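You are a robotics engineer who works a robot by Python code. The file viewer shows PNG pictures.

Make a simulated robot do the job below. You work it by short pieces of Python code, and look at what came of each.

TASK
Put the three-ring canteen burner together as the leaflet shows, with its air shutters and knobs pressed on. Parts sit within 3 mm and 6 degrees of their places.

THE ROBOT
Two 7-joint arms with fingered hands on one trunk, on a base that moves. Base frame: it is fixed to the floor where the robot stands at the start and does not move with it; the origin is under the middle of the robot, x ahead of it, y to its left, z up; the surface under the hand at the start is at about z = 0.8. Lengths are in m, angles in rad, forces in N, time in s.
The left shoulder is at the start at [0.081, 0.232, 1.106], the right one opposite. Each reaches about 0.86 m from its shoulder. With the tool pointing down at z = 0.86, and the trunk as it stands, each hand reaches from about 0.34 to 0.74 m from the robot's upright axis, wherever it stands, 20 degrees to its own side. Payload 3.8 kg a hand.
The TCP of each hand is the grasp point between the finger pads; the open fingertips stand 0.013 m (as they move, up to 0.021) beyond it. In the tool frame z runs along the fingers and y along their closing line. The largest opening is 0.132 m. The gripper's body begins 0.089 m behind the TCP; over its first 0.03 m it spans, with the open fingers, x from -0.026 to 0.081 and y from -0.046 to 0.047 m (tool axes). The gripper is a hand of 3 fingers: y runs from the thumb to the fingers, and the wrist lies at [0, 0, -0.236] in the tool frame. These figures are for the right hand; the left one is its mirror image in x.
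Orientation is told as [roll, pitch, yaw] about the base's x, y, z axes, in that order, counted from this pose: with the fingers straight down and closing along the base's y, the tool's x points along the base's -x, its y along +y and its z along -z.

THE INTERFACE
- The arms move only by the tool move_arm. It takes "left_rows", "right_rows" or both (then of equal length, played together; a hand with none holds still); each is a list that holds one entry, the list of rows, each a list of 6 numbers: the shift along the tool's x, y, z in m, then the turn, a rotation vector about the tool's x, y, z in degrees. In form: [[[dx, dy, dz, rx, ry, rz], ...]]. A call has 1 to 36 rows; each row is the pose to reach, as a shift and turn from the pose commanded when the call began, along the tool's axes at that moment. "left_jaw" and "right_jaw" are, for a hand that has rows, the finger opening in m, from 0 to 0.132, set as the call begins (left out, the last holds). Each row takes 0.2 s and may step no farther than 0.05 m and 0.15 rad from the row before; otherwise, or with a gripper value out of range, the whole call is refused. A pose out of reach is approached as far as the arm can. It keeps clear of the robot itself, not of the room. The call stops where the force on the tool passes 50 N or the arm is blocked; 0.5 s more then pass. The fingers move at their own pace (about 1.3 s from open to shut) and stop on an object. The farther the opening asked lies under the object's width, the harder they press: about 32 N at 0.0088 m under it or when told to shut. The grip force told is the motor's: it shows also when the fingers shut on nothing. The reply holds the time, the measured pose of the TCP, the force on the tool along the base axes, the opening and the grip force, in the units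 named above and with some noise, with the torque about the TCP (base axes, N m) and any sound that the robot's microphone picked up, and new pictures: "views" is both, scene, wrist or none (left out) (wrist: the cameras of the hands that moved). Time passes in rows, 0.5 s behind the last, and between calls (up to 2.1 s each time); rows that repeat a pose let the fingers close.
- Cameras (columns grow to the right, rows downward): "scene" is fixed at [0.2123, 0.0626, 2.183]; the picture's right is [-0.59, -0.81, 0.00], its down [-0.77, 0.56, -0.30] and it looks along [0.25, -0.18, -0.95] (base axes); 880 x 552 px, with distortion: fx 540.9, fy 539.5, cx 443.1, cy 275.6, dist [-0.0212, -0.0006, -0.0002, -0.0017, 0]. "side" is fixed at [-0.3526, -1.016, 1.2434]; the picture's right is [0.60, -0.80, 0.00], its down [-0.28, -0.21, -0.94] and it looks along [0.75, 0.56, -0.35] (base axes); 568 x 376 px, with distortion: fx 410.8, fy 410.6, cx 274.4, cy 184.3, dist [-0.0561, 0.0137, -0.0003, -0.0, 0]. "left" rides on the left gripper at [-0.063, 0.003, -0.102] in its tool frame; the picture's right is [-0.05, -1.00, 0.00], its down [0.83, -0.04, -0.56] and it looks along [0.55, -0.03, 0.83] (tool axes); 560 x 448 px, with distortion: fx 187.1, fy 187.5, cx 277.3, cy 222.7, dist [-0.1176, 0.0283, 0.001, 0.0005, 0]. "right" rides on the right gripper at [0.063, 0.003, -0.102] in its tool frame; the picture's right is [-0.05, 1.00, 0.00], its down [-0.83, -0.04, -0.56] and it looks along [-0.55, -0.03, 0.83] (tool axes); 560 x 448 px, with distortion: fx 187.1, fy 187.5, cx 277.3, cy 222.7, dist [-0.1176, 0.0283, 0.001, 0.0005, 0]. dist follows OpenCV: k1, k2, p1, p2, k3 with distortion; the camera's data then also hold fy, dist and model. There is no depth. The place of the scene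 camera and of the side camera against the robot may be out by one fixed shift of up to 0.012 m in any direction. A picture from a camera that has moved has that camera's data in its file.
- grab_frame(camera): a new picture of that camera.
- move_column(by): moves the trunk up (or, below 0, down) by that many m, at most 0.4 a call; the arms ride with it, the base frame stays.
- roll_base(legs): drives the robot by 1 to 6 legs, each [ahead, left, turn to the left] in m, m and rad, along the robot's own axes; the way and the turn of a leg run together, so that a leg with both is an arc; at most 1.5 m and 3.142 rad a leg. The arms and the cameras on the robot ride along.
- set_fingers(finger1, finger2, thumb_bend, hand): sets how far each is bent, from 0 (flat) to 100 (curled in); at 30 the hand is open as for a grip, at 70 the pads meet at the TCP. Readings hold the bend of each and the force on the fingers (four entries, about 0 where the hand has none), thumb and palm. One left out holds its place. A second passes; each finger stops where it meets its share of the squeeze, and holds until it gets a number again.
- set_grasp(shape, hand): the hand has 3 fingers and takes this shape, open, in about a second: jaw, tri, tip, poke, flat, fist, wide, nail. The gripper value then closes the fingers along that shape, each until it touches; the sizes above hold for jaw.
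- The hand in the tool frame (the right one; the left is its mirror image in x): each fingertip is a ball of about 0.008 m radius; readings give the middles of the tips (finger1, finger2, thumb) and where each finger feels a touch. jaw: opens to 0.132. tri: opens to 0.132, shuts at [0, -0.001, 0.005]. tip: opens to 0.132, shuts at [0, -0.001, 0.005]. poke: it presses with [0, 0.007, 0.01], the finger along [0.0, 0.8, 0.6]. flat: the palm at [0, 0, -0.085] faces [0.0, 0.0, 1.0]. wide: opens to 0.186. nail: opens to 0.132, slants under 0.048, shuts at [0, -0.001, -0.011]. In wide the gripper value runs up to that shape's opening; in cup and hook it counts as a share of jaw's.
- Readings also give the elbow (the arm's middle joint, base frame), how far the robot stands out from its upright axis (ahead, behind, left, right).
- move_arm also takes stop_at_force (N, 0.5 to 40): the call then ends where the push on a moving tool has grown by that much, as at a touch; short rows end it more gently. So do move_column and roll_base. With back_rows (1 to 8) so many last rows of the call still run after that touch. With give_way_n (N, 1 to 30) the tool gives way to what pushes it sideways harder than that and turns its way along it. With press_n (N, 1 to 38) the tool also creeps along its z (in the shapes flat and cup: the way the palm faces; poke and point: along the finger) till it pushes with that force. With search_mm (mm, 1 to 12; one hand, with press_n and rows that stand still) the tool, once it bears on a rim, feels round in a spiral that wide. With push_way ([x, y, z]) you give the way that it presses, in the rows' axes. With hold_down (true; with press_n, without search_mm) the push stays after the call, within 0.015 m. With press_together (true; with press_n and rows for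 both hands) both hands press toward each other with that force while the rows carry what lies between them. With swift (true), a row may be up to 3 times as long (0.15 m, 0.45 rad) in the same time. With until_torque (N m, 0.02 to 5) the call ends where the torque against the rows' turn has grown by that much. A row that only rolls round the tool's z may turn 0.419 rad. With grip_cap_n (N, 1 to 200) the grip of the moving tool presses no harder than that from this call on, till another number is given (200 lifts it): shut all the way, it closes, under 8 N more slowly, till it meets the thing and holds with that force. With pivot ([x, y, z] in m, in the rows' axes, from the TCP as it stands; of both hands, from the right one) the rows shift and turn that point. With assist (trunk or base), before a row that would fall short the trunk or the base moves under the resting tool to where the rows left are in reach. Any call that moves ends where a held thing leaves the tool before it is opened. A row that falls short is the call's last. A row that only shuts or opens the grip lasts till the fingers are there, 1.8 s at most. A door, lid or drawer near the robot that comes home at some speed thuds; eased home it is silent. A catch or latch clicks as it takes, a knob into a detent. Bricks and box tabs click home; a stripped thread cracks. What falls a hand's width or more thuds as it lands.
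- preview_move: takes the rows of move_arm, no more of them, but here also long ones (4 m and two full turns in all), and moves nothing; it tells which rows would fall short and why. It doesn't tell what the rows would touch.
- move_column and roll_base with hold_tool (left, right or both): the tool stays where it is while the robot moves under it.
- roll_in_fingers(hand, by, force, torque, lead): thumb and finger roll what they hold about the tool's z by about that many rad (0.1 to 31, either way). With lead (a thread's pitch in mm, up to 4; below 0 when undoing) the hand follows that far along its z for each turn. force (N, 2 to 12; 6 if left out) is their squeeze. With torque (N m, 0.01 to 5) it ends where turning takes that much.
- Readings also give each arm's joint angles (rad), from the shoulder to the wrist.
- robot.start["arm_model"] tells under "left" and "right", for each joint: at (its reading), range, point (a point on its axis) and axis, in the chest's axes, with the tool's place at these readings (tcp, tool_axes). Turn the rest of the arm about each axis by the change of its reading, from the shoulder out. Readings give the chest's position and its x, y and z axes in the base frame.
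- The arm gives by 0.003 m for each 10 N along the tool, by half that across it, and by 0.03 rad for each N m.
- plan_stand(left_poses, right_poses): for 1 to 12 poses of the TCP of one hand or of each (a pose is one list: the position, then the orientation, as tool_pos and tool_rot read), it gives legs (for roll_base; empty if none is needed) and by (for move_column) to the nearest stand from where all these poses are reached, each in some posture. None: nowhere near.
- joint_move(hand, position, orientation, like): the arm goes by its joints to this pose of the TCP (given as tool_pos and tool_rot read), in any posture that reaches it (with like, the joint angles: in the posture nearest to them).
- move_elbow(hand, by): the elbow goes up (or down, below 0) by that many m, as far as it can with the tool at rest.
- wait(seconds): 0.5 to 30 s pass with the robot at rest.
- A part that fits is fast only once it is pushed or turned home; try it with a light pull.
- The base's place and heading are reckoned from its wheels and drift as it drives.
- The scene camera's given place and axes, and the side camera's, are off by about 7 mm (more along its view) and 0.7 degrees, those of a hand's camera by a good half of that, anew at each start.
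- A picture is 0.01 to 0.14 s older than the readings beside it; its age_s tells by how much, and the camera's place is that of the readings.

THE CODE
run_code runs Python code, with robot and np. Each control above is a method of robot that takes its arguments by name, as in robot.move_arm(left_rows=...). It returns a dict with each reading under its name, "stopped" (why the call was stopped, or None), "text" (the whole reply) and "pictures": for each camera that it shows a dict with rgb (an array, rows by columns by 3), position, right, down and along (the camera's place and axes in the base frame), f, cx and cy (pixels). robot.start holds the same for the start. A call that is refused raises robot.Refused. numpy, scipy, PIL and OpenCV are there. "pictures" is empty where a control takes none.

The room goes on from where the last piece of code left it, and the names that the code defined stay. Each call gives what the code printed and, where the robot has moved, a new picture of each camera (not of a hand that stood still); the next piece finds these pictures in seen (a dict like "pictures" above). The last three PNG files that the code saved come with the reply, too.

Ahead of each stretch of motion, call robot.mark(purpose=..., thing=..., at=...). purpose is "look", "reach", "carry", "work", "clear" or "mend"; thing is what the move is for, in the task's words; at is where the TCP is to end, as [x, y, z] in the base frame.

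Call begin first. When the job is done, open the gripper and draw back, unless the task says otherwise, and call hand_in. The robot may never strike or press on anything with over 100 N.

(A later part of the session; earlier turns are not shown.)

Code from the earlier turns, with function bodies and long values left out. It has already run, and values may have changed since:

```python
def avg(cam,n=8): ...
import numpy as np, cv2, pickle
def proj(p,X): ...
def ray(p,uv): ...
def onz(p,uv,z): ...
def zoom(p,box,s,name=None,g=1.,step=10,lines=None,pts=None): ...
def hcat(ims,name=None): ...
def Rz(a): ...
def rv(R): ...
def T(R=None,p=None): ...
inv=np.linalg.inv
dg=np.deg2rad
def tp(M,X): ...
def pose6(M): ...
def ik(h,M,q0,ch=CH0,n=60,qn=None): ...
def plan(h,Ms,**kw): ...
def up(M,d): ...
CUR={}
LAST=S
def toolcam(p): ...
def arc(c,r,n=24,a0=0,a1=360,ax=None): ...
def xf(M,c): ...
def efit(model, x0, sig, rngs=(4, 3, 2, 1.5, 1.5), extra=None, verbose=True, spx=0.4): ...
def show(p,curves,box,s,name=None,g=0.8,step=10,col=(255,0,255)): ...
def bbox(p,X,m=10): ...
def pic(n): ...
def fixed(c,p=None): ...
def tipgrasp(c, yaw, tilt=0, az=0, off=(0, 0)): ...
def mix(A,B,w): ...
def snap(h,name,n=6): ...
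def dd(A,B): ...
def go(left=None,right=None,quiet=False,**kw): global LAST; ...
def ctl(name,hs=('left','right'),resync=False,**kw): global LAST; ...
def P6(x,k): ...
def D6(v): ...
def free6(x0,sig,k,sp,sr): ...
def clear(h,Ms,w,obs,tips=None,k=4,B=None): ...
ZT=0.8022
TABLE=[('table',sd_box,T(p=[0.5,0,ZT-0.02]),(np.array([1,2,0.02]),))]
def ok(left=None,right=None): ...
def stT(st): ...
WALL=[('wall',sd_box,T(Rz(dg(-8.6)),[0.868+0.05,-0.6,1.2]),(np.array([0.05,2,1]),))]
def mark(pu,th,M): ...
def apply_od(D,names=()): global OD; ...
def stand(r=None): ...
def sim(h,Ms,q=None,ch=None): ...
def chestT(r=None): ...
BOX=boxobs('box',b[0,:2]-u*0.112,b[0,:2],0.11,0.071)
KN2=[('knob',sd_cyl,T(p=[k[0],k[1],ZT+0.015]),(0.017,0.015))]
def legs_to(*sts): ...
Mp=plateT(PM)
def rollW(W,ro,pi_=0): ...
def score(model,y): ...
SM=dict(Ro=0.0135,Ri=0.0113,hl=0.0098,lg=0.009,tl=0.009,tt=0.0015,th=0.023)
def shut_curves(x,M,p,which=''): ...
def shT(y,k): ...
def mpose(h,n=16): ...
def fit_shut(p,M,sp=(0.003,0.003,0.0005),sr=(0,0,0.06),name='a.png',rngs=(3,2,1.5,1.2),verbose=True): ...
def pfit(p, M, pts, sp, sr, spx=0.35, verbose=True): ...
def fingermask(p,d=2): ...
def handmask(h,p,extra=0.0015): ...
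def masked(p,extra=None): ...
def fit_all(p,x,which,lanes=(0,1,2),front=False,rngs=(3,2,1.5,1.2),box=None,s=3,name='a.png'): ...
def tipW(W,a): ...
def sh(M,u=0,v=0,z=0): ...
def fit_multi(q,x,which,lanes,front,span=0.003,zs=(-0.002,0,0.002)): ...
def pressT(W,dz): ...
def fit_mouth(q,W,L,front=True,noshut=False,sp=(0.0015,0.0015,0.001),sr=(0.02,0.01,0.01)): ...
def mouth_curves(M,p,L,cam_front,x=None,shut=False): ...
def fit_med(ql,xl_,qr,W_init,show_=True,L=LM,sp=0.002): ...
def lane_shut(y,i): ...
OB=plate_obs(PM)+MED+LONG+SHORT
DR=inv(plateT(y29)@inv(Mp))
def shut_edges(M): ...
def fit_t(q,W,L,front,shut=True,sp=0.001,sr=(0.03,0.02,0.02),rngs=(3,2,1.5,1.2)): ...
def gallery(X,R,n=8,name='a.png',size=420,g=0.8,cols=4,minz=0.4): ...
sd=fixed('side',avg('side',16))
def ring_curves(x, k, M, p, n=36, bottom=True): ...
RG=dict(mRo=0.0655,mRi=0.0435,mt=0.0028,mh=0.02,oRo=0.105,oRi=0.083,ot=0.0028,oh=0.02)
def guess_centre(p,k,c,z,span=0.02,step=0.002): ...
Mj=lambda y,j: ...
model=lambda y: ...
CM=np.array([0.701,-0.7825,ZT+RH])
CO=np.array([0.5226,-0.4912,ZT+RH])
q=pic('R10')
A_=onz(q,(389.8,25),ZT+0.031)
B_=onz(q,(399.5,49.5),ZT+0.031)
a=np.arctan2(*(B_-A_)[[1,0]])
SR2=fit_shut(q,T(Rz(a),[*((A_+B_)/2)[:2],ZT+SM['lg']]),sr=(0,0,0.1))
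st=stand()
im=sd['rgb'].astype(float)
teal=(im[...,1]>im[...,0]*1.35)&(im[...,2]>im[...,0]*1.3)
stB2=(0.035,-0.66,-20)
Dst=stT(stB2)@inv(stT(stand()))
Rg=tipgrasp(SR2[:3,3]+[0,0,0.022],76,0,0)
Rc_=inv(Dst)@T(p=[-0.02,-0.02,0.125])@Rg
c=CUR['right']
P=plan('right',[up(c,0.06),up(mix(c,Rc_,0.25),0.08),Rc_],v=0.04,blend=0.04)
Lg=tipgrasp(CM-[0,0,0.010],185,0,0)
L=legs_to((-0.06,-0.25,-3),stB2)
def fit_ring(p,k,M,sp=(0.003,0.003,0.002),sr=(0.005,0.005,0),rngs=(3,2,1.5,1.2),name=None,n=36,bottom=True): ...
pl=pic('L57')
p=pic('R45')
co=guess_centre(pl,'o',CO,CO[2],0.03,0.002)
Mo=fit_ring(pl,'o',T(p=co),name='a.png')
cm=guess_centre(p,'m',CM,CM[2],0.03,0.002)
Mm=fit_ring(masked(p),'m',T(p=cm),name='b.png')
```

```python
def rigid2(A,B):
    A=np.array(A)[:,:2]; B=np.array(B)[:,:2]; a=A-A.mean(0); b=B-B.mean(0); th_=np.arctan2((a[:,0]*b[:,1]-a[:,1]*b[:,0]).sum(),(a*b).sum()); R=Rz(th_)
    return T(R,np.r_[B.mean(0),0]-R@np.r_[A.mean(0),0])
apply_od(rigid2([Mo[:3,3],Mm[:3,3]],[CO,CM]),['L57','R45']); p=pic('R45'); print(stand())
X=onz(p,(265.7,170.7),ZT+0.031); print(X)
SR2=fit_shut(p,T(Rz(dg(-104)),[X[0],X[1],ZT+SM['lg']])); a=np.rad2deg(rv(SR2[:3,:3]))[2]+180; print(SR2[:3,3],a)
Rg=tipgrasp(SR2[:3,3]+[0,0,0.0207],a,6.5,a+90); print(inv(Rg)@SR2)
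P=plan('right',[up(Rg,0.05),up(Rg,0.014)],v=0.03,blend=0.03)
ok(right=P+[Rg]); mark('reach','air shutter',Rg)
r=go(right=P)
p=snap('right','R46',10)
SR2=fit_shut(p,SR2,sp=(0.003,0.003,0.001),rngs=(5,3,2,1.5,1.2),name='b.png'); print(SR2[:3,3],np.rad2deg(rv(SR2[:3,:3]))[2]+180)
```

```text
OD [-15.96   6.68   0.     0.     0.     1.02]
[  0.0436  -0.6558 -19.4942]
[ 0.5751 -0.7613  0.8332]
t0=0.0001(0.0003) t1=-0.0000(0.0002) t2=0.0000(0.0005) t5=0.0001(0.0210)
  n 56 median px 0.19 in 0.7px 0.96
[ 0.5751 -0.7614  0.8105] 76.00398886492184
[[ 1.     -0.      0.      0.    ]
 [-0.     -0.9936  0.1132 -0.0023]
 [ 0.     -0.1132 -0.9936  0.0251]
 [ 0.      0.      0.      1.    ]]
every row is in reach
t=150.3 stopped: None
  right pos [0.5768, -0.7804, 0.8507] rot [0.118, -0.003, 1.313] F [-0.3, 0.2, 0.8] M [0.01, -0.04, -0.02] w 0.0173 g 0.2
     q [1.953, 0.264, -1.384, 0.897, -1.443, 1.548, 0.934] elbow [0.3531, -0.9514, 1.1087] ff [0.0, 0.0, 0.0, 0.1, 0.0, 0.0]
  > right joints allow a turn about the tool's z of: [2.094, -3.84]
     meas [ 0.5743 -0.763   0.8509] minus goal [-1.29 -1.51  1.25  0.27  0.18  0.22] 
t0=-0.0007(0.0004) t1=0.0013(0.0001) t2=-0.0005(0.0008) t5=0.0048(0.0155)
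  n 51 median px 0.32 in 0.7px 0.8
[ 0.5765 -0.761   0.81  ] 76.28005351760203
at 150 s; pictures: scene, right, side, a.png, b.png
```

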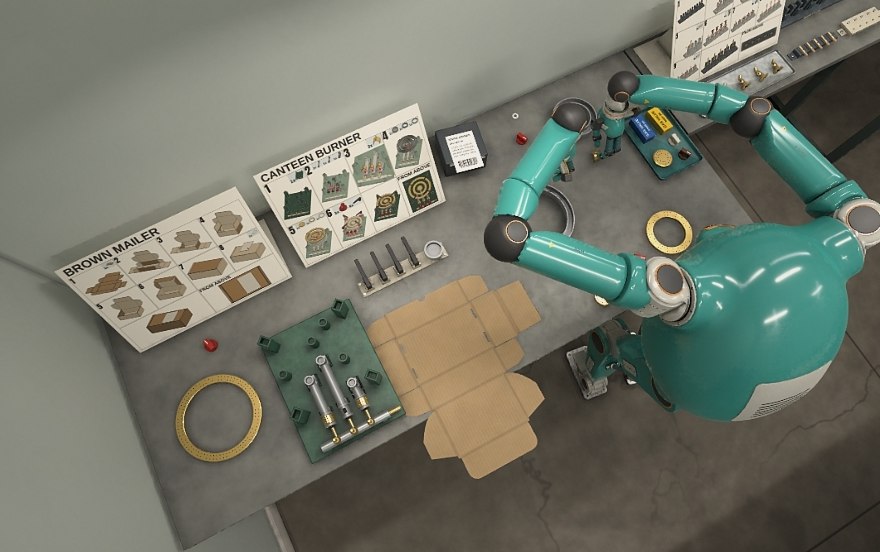

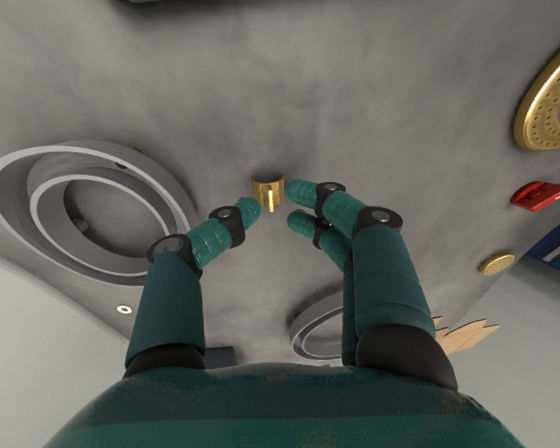

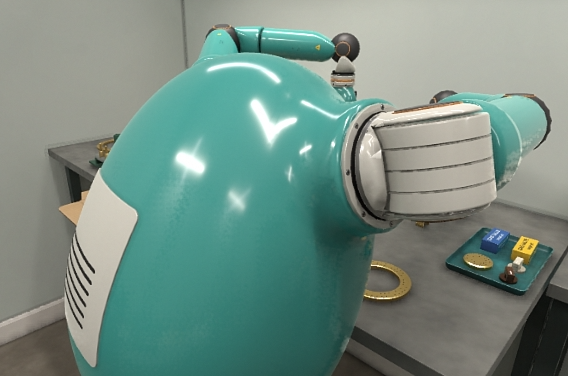

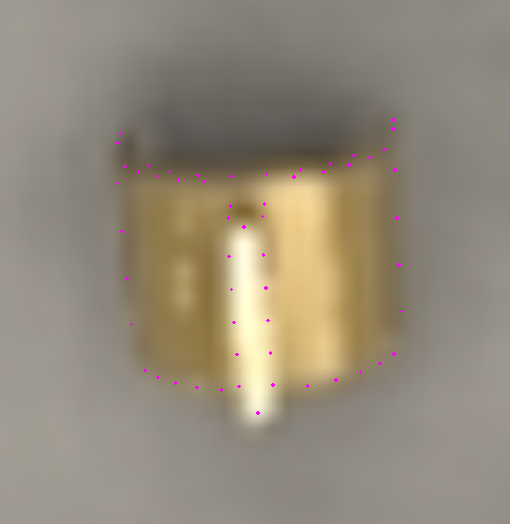

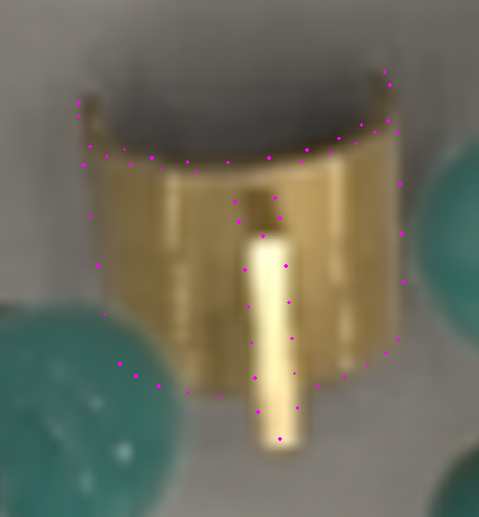

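```python
a=76.2; c_=SR2[:3,3]+[0.0001,0.0004,-0.0003+0.0207]
Rg=tipgrasp(c_,a,6.5,a+90,)
P=[up(Rg,0.008),up(Rg,0.003),Rg]
r=go(right=P)
p=snap('right','R47',10)
SR3=fit_shut(p,SR2,sp=(0.002,0.002,0.0008),name='a.png'); print('tab centre in tool',tp(inv(CUR['right'])@SR3,[0,0,0.0207])*1e3)
e=tp(inv(CUR['right'])@SR3,[0,0,0.0207])-[0,0,0.0045]
if np.abs(e).max()<0.0013:
    r=go(right=[CUR['right']],right_jaw=0.0,grip_cap_n=11)
    print(LAST.get('right_touch'),LAST['right_fingertips'])
    p=snap('right','R48',10); hcat([zoom(pic(n),(245,172,300,230),12,step=5,g=0.7) for n in ('R47','R48')],'b.png')
```

```text
t=151.3 stopped: None
  right pos [0.5805, -0.7804, 0.8348] rot [0.117, -0.003, 1.31] F [0.7, 0.5, -0.1] M [-0.01, 0.01, 0.02] w 0.0173 g 0.1
     q [1.932, 0.243, -1.395, 0.862, -1.454, 1.527, 0.915] elbow [0.3532, -0.9485, 1.1036] ff [0.0, 0.1, 0.0, 0.1, 0.0, 0.1]
  > right joints allow a turn about the tool's z of: [2.094, -3.84]
     meas [ 0.5784 -0.7633  0.8342] minus goal [ 1.29 -2.64 -0.66  0.17  0.11 -0.05] 
t0=-0.0010(0.0004) t1=-0.0010(0.0002) t2=-0.0003(0.0007) t5=0.0035(0.0177)
  n 50 median px 0.31 in 0.7px 0.74
tab centre in tool [-0.581   1.0182  4.569 ]
t=152.6 stopped: None
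  right pos [0.5807, -0.7805, 0.8351] rot [0.117, -0.003, 1.31] F [0.0, -0.1, 0.8] M [0.03, -0.01, -0.01] w 0.0 g 10.9
     q [1.932, 0.243, -1.395, 0.864, -1.454, 1.527, 0.915] elbow [0.3532, -0.9485, 1.1036] ff [1.8, 3.5, 0.1, 0.1, 4.5, 0.1]
  > right joints allow a turn about the tool's z of: [2.094, -3.84]
     meas [ 0.5786 -0.7634  0.8344] minus goal [ 1.53 -2.73 -0.41  0.17  0.09 -0.05] 
[[0.0052, 0.004, 0.0046], [-0.0092, -0.0006, 0.0038], [-0.0027, -0.0018, 0.0041]] [[0.0129, 0.0065, 0.0046], [-0.0125, 0.0048, 0.0055], [-0.0001, -0.0069, 0.003]]
at 153 s; pictures: scene, right, side, a.png, b.png
```

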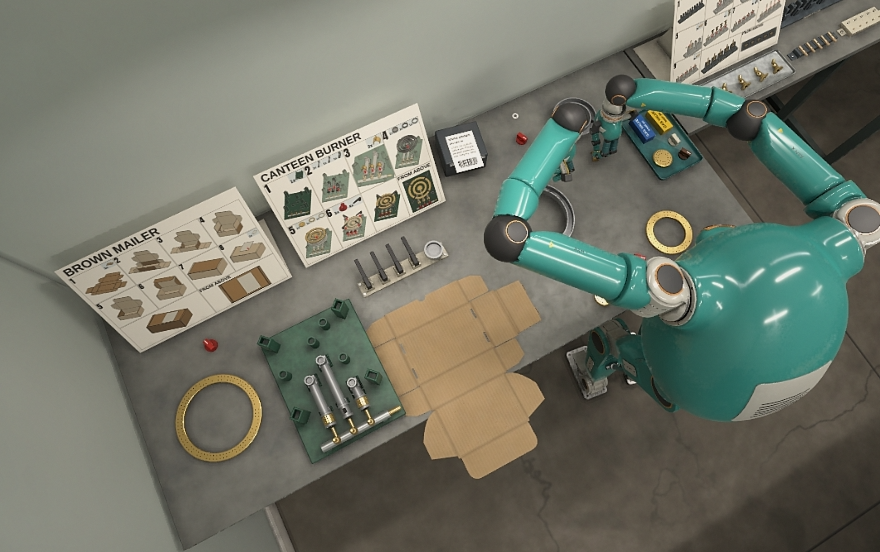

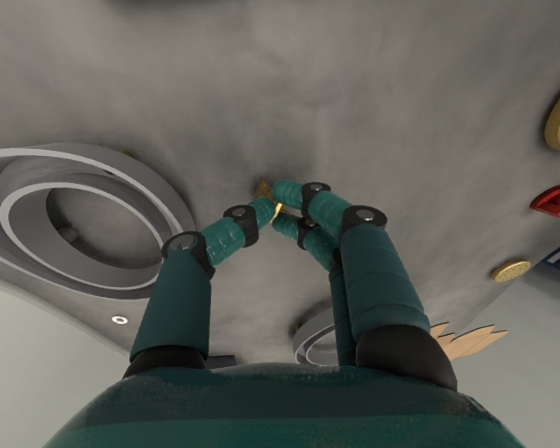

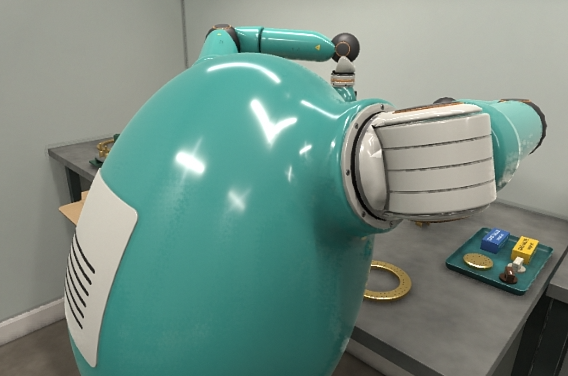

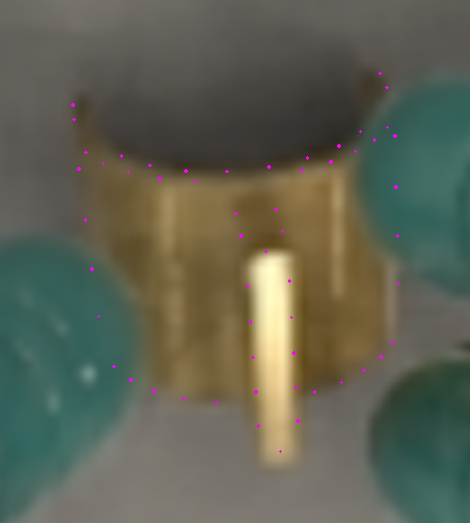

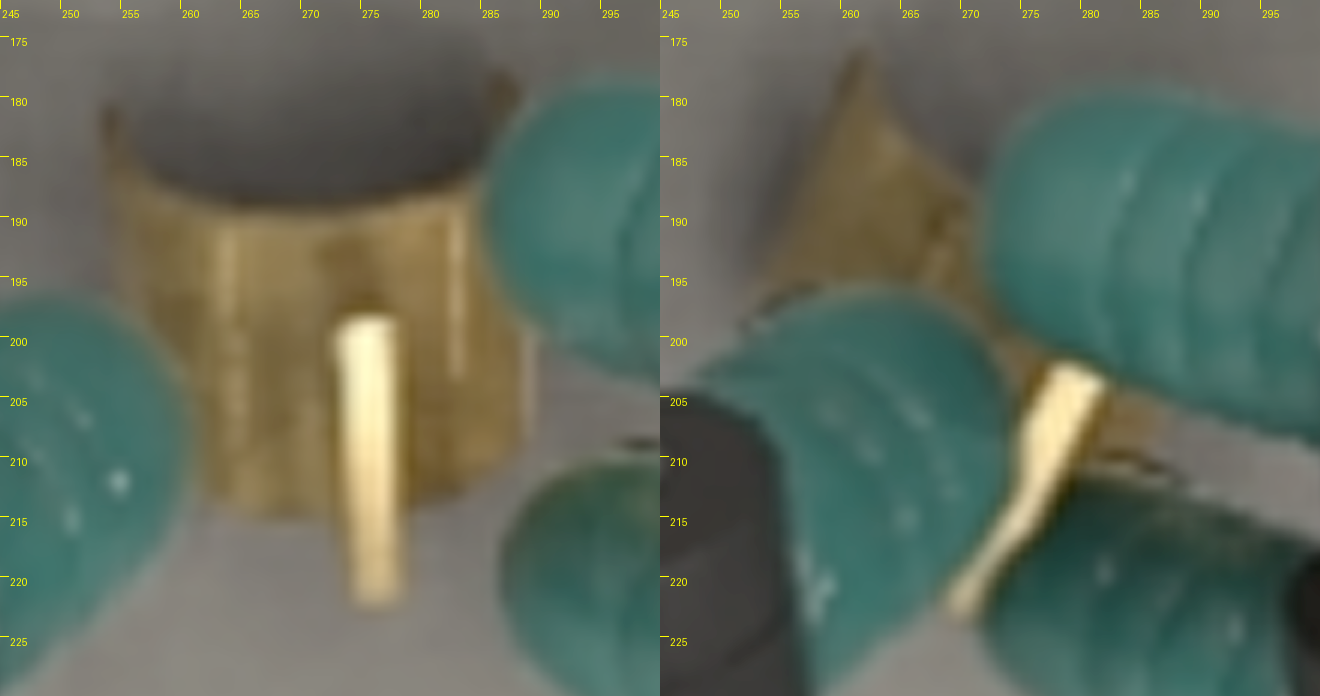

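```python
mark('carry','air shutter',tp(Mp,[-0.1335,0,0.045]))
r=go(right=[up(CUR['right'],d) for d in (0.005,0.015,0.03)])
print(LAST.get('right_touch'),LAST['right_fingertips'])
p=snap('right','R49',10); hcat([zoom(pic(n),(245,172,300,230),12,step=5,g=0.7) for n in ('R48','R49')],'b.png')
```

```text
t=153.6 stopped: None
  right pos [0.5795, -0.78, 0.865] rot [0.116, -0.002, 1.313] F [-0.3, 0.2, -0.5] M [0.01, -0.01, -0.01] w 0.0 g 4.5
     q [1.976, 0.265, -1.374, 0.887, -1.431, 1.569, 0.929] elbow [0.3552, -0.9506, 1.1213] ff [0.0, 3.7, 0.1, 0.0, 3.9, 0.1]
  > right joints allow a turn about the tool's z of: [2.094, -3.84]
     meas [ 0.5769 -0.7626  0.8652] minus goal [-0.14 -1.91  0.33  0.2   0.13  0.02] 
[None, [-0.0069, -0.0007, 0.0051], [-0.0032, -0.0013, 0.0052]] [[0.0133, 0.0034, 0.0038], [-0.0125, 0.0048, 0.0055], [-0.0001, -0.0069, 0.003]]
at 154 s; pictures: scene, right, side, b.png
```

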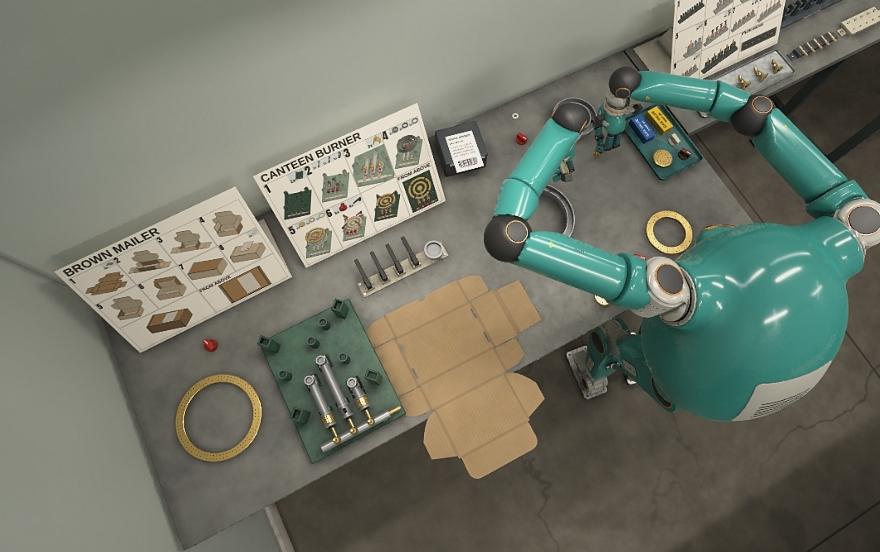

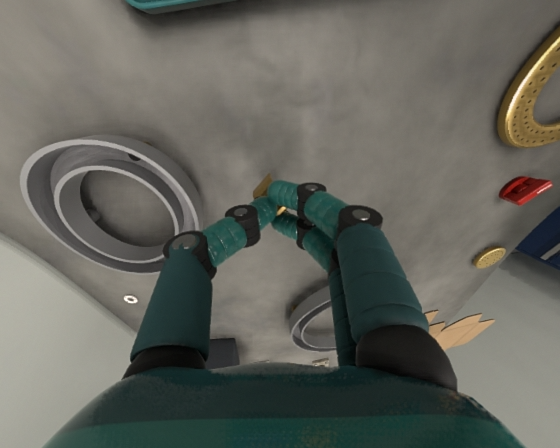

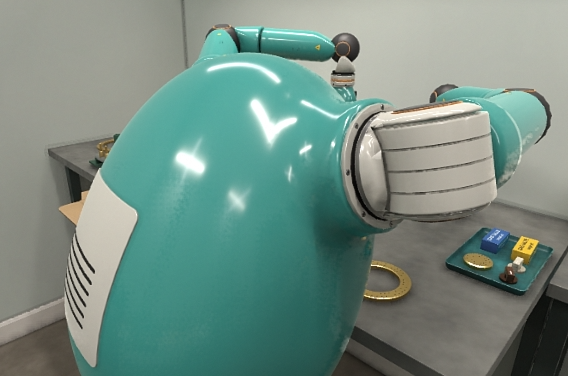

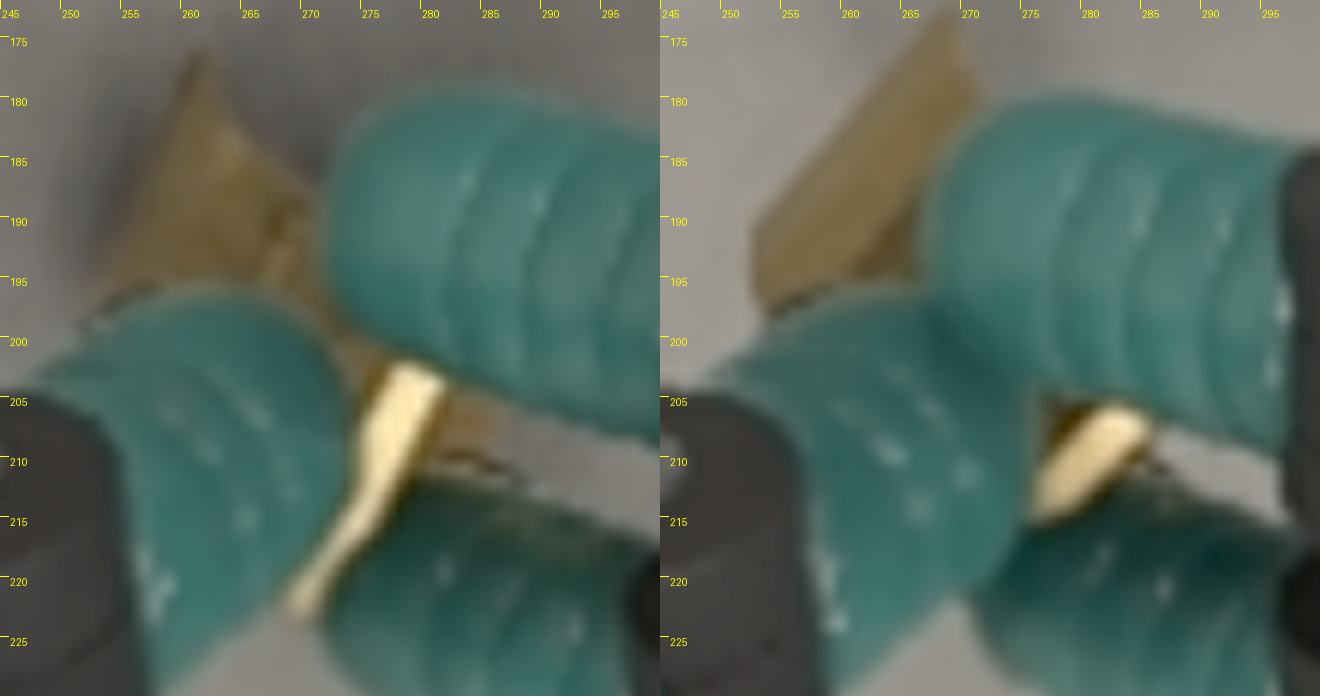

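```python
print(LAST['left_shape'],LAST['left_fingertips'])
Lg=tipgrasp(CM-[0,0,0.010],188,0,0); Lh=up(Lg,0.055)
PLp=plan('left',[up(mix(CUR['left'],Lh,0.85),0.045),Lh],v=0.035,blend=0.05,n=11)
Rs=T(p=[-0.165,-0.02,0])@CUR['right']
PRp=plan('right',[Rs],v=0.03,n=8); PRp+=[Rs]*3
print(min(np.linalg.norm(tp(a,[0,0,-0.2])-tp(b,[0,0,-0.2])) for a,b in zip(PLp,PRp)),sim('left',PLp+[Lg]),sim('right',PRp))
print(clear('left',PLp+[Lg],0.15,WALL+BOX+KN2+TABLE))
ok(left=PLp+[Lg],right=PRp+[Rs]); mark('reach','middle burner body',Lg)
r=go(left=PLp,right=PRp,left_jaw=0.15)
print(LAST.get('right_touch'),LAST['right_fingertips'],LAST['left_fingertips'])
pl=snap('left','L58',10); p=snap('right','R50',10); hcat([zoom(pic(n),(245,165,300,230),12,step=5,g=0.7) for n in ('R49','R50')],'b.png')
Mm=fit_ring(masked(pl),'m',T(p=guess_centre(pl,'m',CM,CM[2],0.01,0.002)),name='a.png'); print(Mm[:3,3]-CM)
```

```text
fingers [[-0.0119, 0.0221, 0.0046], [0.0123, 0.0218, 0.0046], [-0.0001, 0.0257, -0.0161]]
0.20415799931703588 (array([ 1.9 ,  0.51, -1.53,  0.69, -1.39,  1.41,  2.63]), np.float64(0.0001), array([ 0.5 , -0.57,  1.11])) (array([ 1.9 ,  0.66, -1.38,  1.85, -1.46,  1.48,  1.49]), np.float64(0.0001), array([ 0.32, -1.06,  1.13]))
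[('table', 20.8), ('knob', 67.3), ('wall', 82.3), ('box', 133.0)]
every row is in reach
t=156.2 stopped: None
  left pos [0.7013, -0.8016, 0.885] rot [0.0, -0.001, -3.024] F [0.2, 0.0, 0.6] M [-0.03, 0.0, 0.02] w 0.1477 g 0.0
     q [1.969, 0.548, -1.482, 0.728, -1.391, 1.499, 2.641] elbow [0.5075, -0.5756, 1.1374] ff [0.0, 0.0, 0.0, 0.0, 0.1, 0.0]
  right pos [0.415, -0.7961, 0.8641] rot [0.116, -0.002, 1.311] F [0.0, -0.5, -0.2] M [0.0, 0.01, -0.01] w 0.0 g 4.7
     q [1.888, 0.66, -1.368, 1.843, -1.457, 1.489, 1.478] elbow [0.3144, -1.0739, 1.1276] ff [0.1, 3.8, 0.0, 0.0, 5.0, 0.1]
  > left joints allow a turn about the tool's z of: [5.585, -0.349]
  > right joints allow a turn about the tool's z of: [1.571, -4.363]
     meas [ 0.6993 -0.7831  0.8853] minus goal [-1.72 -0.59  0.12 -0.05  0.11 -0.23] 
     meas [ 0.4128 -0.7807  0.8647] minus goal [ 0.7  -0.03 -0.13  0.17  0.16 -0.06] 
[None, [-0.0073, 0.001, 0.0054], [-0.0038, -0.0018, 0.0056]] [[0.0133, 0.0034, 0.0038], [-0.0125, 0.0048, 0.0055], [-0.0001, -0.0069, 0.003]] [[-0.0125, 0.0822, -0.0005], [0.0125, 0.0829, 0.0005], [0.0, -0.0831, -0.0011]]
t0=-0.0010(0.0001) t1=-0.0004(0.0001) t2=0.0001(0.0002) t3=-0.0007(0.0039) t4=-0.0003(0.0038)
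  n 154 median px 0.17 in 0.7px 0.99
[ 0.001  -0.0004  0.0001]
at 156 s; pictures: scene, right, left, side, b.png, a.png
```

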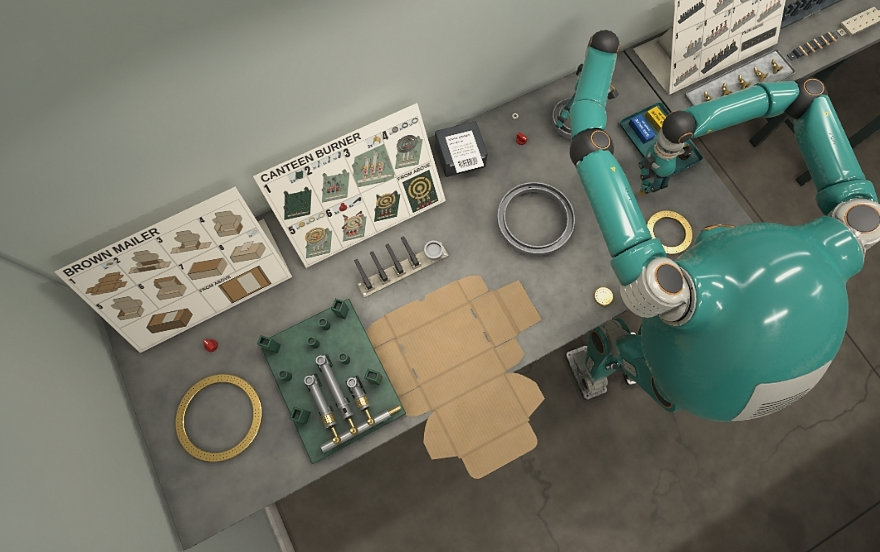

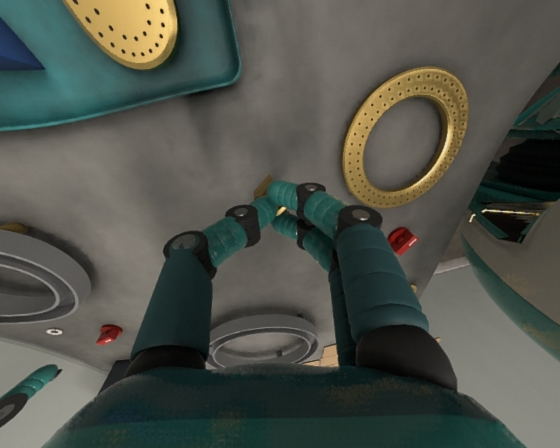

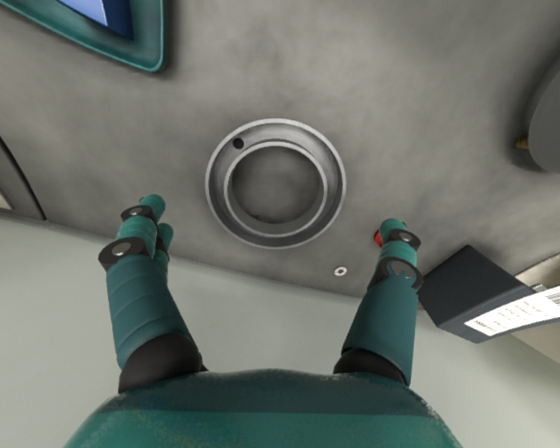

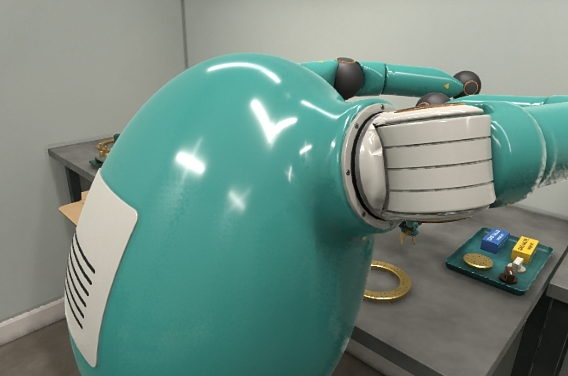

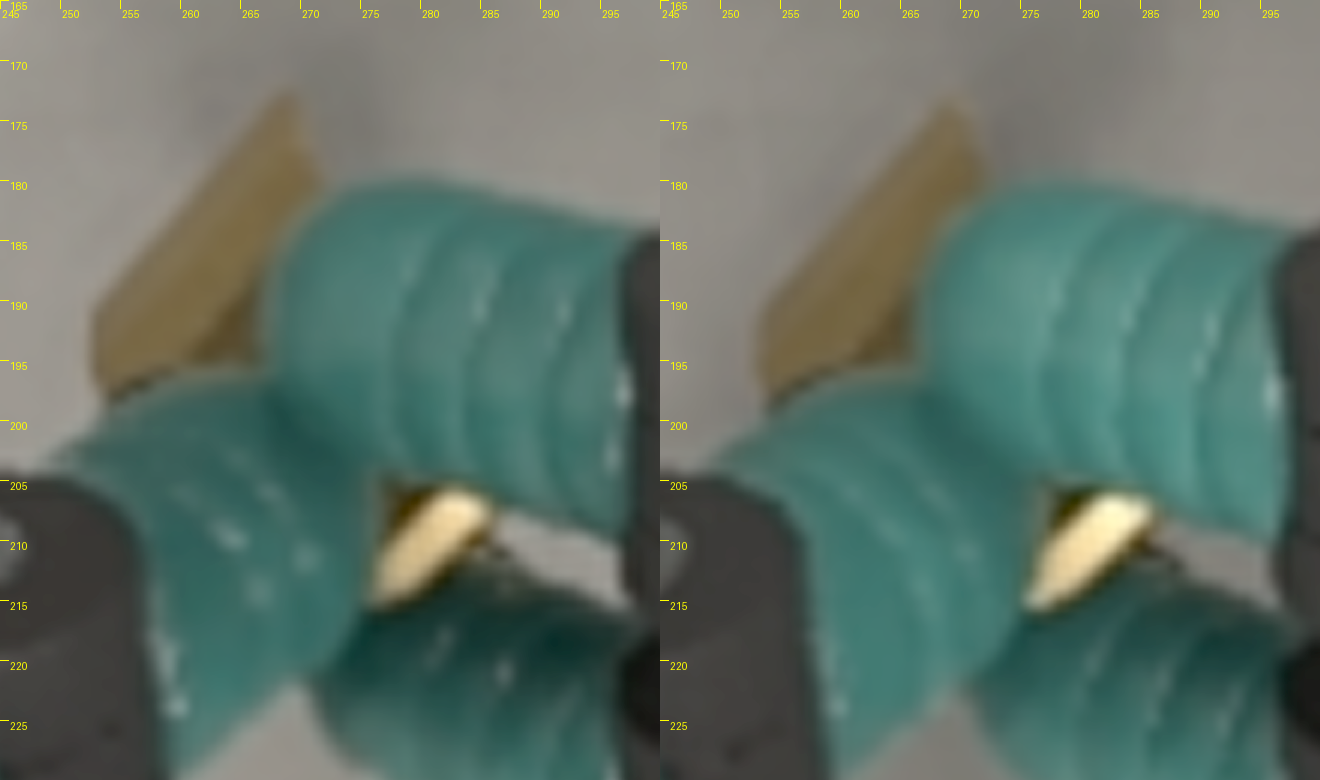

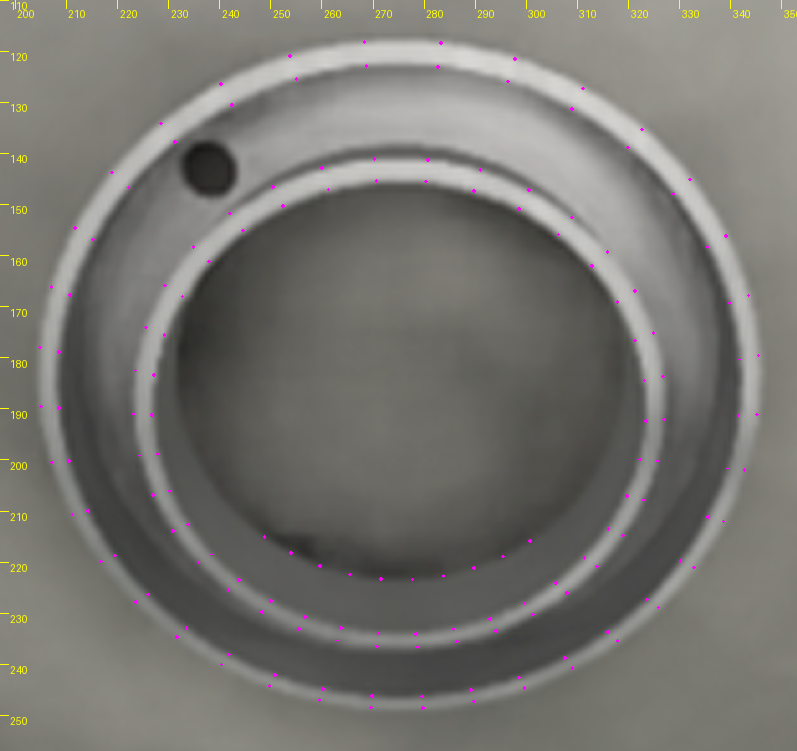

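```python
def dark_blob(p,uv,r=7):
    u0,v0=int(round(uv[0])),int(round(uv[1])); A=p['rgb'][v0-r:v0+r+1,u0-r:u0+r+1].astype(float).mean(2)
    lo=np.percentile(A,5); hi=np.percentile(A,70); w=np.clip((0.55*hi+0.45*lo-A)/(0.2*(hi-lo)),0,1)
    n,lab=cv2.connectedComponents((w>0).astype(np.uint8)); w=w*(lab==lab[r,r]); j,i=np.meshgrid(np.arange(-r,r+1),np.arange(-r,r+1))
    return np.array([u0+(w*j).sum()/w.sum(),v0+(w*i).sum()/w.sum()])
def spig(p,M,uv,dz=-0.013):
    o=tp(inv(M),p['position']); d=inv(M)[:3,:3]@ray(p,uv); X=o+d*(dz-o[2])/d[2]; return np.hypot(*X[:2]),np.rad2deg(np.arctan2(X[1],X[0]))
uv=dark_blob(pl,(238,143),8); print(uv,[np.round(spig(pl,Mm,uv,dz),4) for dz in (-0.010,-0.013,-0.016)], np.round(spig(pic('R45'),T(p=CM),(185.2,144.7),-0.014),3))
Lg=tipgrasp(Mm[:3,3]-[0,0,0.0095],188,0,0)
P=plan('left',[Lg],v=0.02,n=4)
r=go(left=P,left_jaw=0.146)
pl=snap('left','L59',6); M2=fit_ring(masked(pl),'m',Mm); print(tp(inv(CUR['left']),M2[:3,3])*1e3)
if np.abs(tp(inv(CUR['left']),M2[:3,3])-[0,0,-0.005]).max()<0.003:
    r=go(left=[CUR['left']],left_jaw=0.115,grip_cap_n=200)
    print(LAST.get('left_touch'),LAST['left_fingertips'])
```

```text
[237.4548 142.8119] [array([   0.0546, -133.821 ]), array([   0.0545, -132.9829]), array([   0.0544, -132.1428])] [   0.054 -134.172]
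t=157.3 stopped: None
  left pos [0.7043, -0.8019, 0.8305] rot [0.0, 0.001, -3.024] F [0.0, -0.5, 0.2] M [0.03, -0.02, -0.02] w 0.1463 g 0.0
     q [1.888, 0.499, -1.497, 0.674, -1.417, 1.415, 2.615] elbow [0.5046, -0.585, 1.1066] ff [0.0, 0.0, 0.0, 0.0, 0.1, 0.1]
  > left joints allow a turn about the tool's z of: [5.585, -0.349]
     meas [ 0.7014 -0.7824  0.8307] minus goal [-0.65  0.53 -0.02  0.   -0.02 -0.21] 
t0=-0.0014(0.0001) t1=0.0002(0.0001) t2=0.0015(0.0001) t3=-0.0004(0.0030) t4=0.0007(0.0028)
  n 145 median px 0.2 in 0.7px 1.0
[-1.3777 -0.3847 -6.4713]
t=158.6 stopped: None
  left pos [0.704, -0.801, 0.8314] rot [-0.004, 0.0, -3.025] F [1.1, 0.3, 2.1] M [0.24, 0.04, -0.02] w 0.1214 g 29.7
     q [1.89, 0.497, -1.499, 0.668, -1.417, 1.421, 2.613] elbow [0.5046, -0.585, 1.1066] ff [16.0, 15.1, 0.0, 0.0, 31.6, 0.0]
  > left joints allow a turn about the tool's z of: [5.585, -0.349]
     meas [ 0.7023 -0.7824  0.8322] minus goal [ 0.25  0.49  1.44  0.22  0.02 -0.32] 
[[-0.0116, 0.0618, 0.006], [0.0102, 0.0612, 0.0062], [-0.0006, -0.0646, -0.0046]] [[-0.0117, 0.0654, 0.0056], [0.0121, 0.0654, 0.0059], [0.0003, -0.0711, 0.0043]]
at 159 s; pictures: scene, left, side
```

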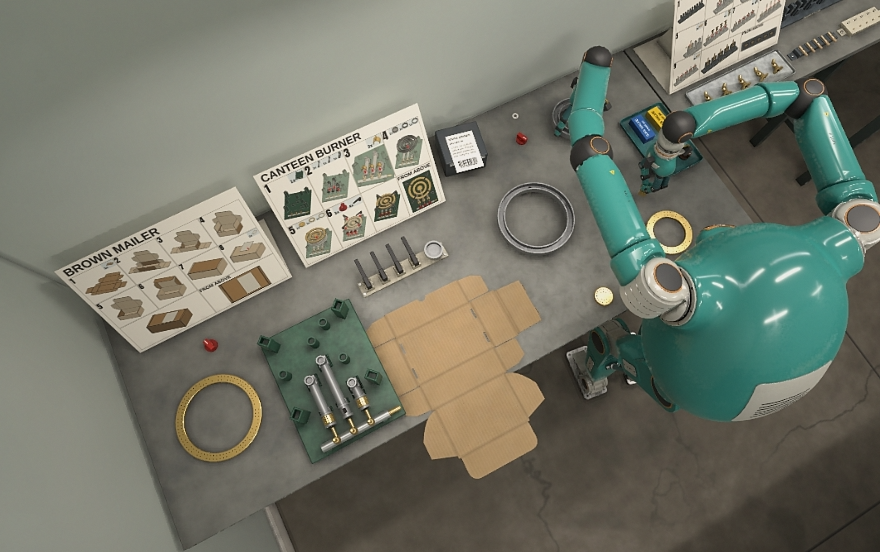

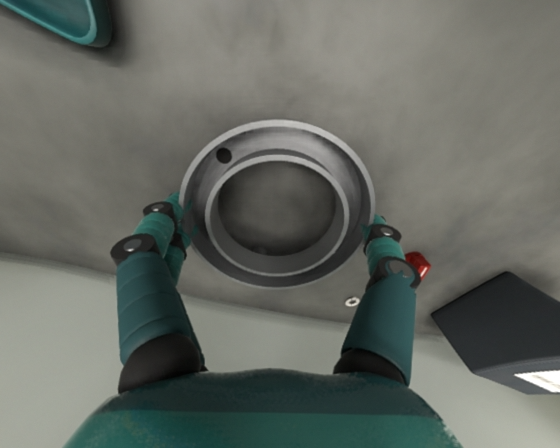

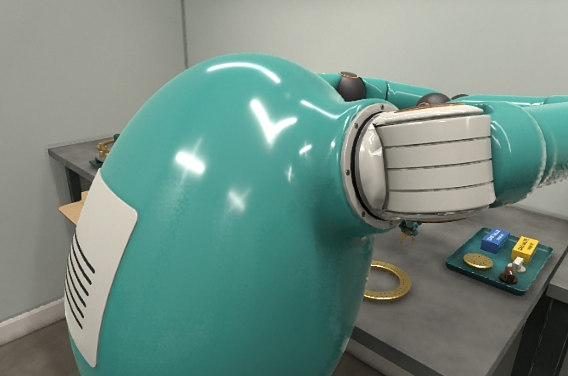

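```python
mark('carry','middle burner body',tp(Mp,[0,0,0.062]))
r=go(left=[up(CUR['left'],d) for d in (0.006,0.02,0.04)])
print(LAST.get('left_touch'),LAST['left_fingertips'])
pl=snap('left','L60',8); qt=toolcam(pl); qt['mask']=masked(pl)['mask']
H0=inv(CUR['left'])@up(M2,0.04)
HM=fit_ring(qt,'m',H0,sp=0.003,sr=(0.06,0.06,0),rngs=(5,3,2,1.5,1.2),name='a.png'); print(dd(CUR['left']@HM,up(M2,0.04)))
```

```text
t=159.7 stopped: None
  left pos [0.7035, -0.8021, 0.8698] rot [0.004, 0.0, -3.024] F [0.1, 0.3, -1.2] M [0.0, -0.02, -0.02] w 0.1211 g 22.1
     q [1.946, 0.531, -1.484, 0.702, -1.4, 1.477, 2.627] elbow [0.5079, -0.5807, 1.1274] ff [11.2, 10.4, 0.0, 0.1, 21.1, 0.0]
  > left joints allow a turn about the tool's z of: [5.585, -0.349]
     meas [ 0.7014 -0.7834  0.87  ] minus goal [-0.62 -0.44 -0.72 -0.19 -0.03 -0.25] 
[[-0.011, 0.0612, 0.005], [0.0102, 0.0609, 0.0051], [-0.002, -0.0649, -0.0036]] [[-0.0121, 0.0658, 0.0046], [0.0119, 0.0656, 0.005], [-0.0001, -0.0714, 0.0047]]
t0=-0.0005(0.0001) t1=0.0006(0.0001) t2=-0.0014(0.0002) t3=-0.0190(0.0039) t4=-0.0074(0.0038)
  n 129 median px 0.17 in 0.7px 1.0
[-0.52  0.6  -1.37 -1.09 -0.43  0.  ]
at 160 s; pictures: scene, left, side, a.png
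```

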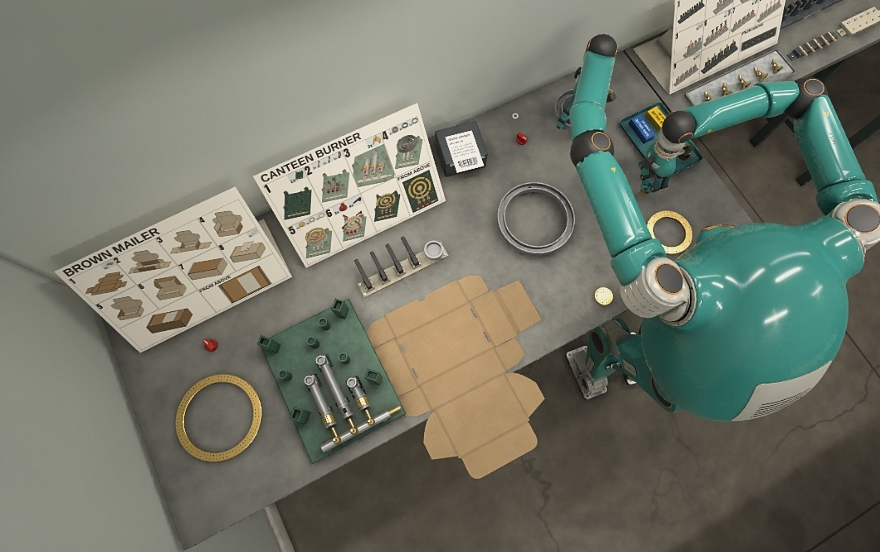

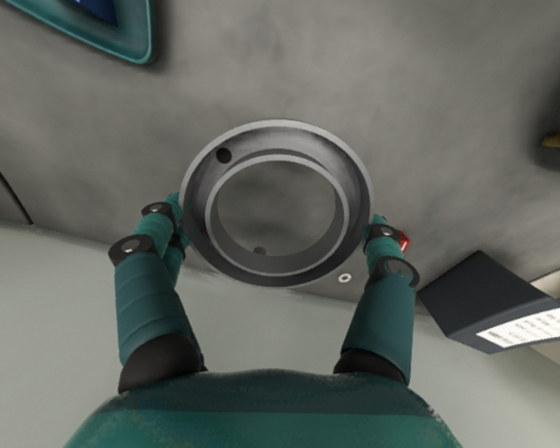

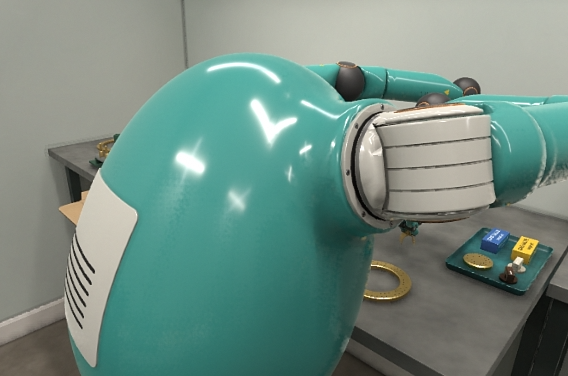

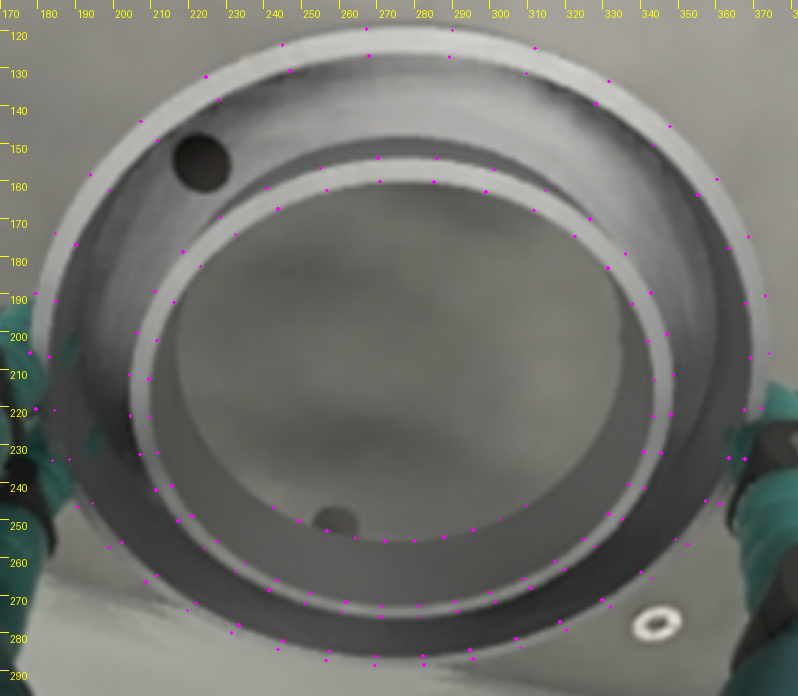

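```python
uv=dark_blob(pl,(223.5,155),12); rr_,az_=spig(qt,HM,uv,-0.014); print(uv,rr_,az_)
HM=HM@T(Rz(dg(az_)))   # ring frame: x toward the spigot, origin at the top centre
AZM=np.rad2deg(np.arctan2(0.044,-0.0318)); WMid=Mp@T(Rz(dg(AZM)),[0,0,0.0473+0.020]); print(AZM,pose6(WMid@inv(HM)))
pins=[[0.0543*np.cos(dg(a)),0.0543*np.sin(dg(a))] for a in (0,125,-125)]
show(qt,[xf(HM,arc([*c,-0.0335],0.006,16)) for c in pins]+[xf(HM,arc([*pins[0],-0.014],0.0045,16))],(170,110,380,295),4,'a.png')
# shutter in the right hand
p=snap('right','R51',16); pt=toolcam(p)
Hg=T(Rz(dg(45))@np.diag([1.,-1,-1]),[-0.004,0.0,0.0255])
sd=fixed('side',avg('side',20)); uv=proj(sd,CUR['right'][:3,3])
hcat([show(pt,shut_edges(Hg),(245,165,300,230),12,g=0.7,step=5),show(sd,shut_edges(CUR['right']@Hg),(uv[0]-14,uv[1]-8,uv[0]+14,uv[1]+22),24,step=5)],'b.png')
```

```text
[222.945  154.6649] 0.05462714362691663 -133.01945490142802
125.85666598809611 [0.5311173400738415, 0.17846458377969485, 0.8785678789832121, -0.020910832165524362, -0.004093378109352397, 1.3660646144858215]
at 160 s; pictures: a.png, b.png
```

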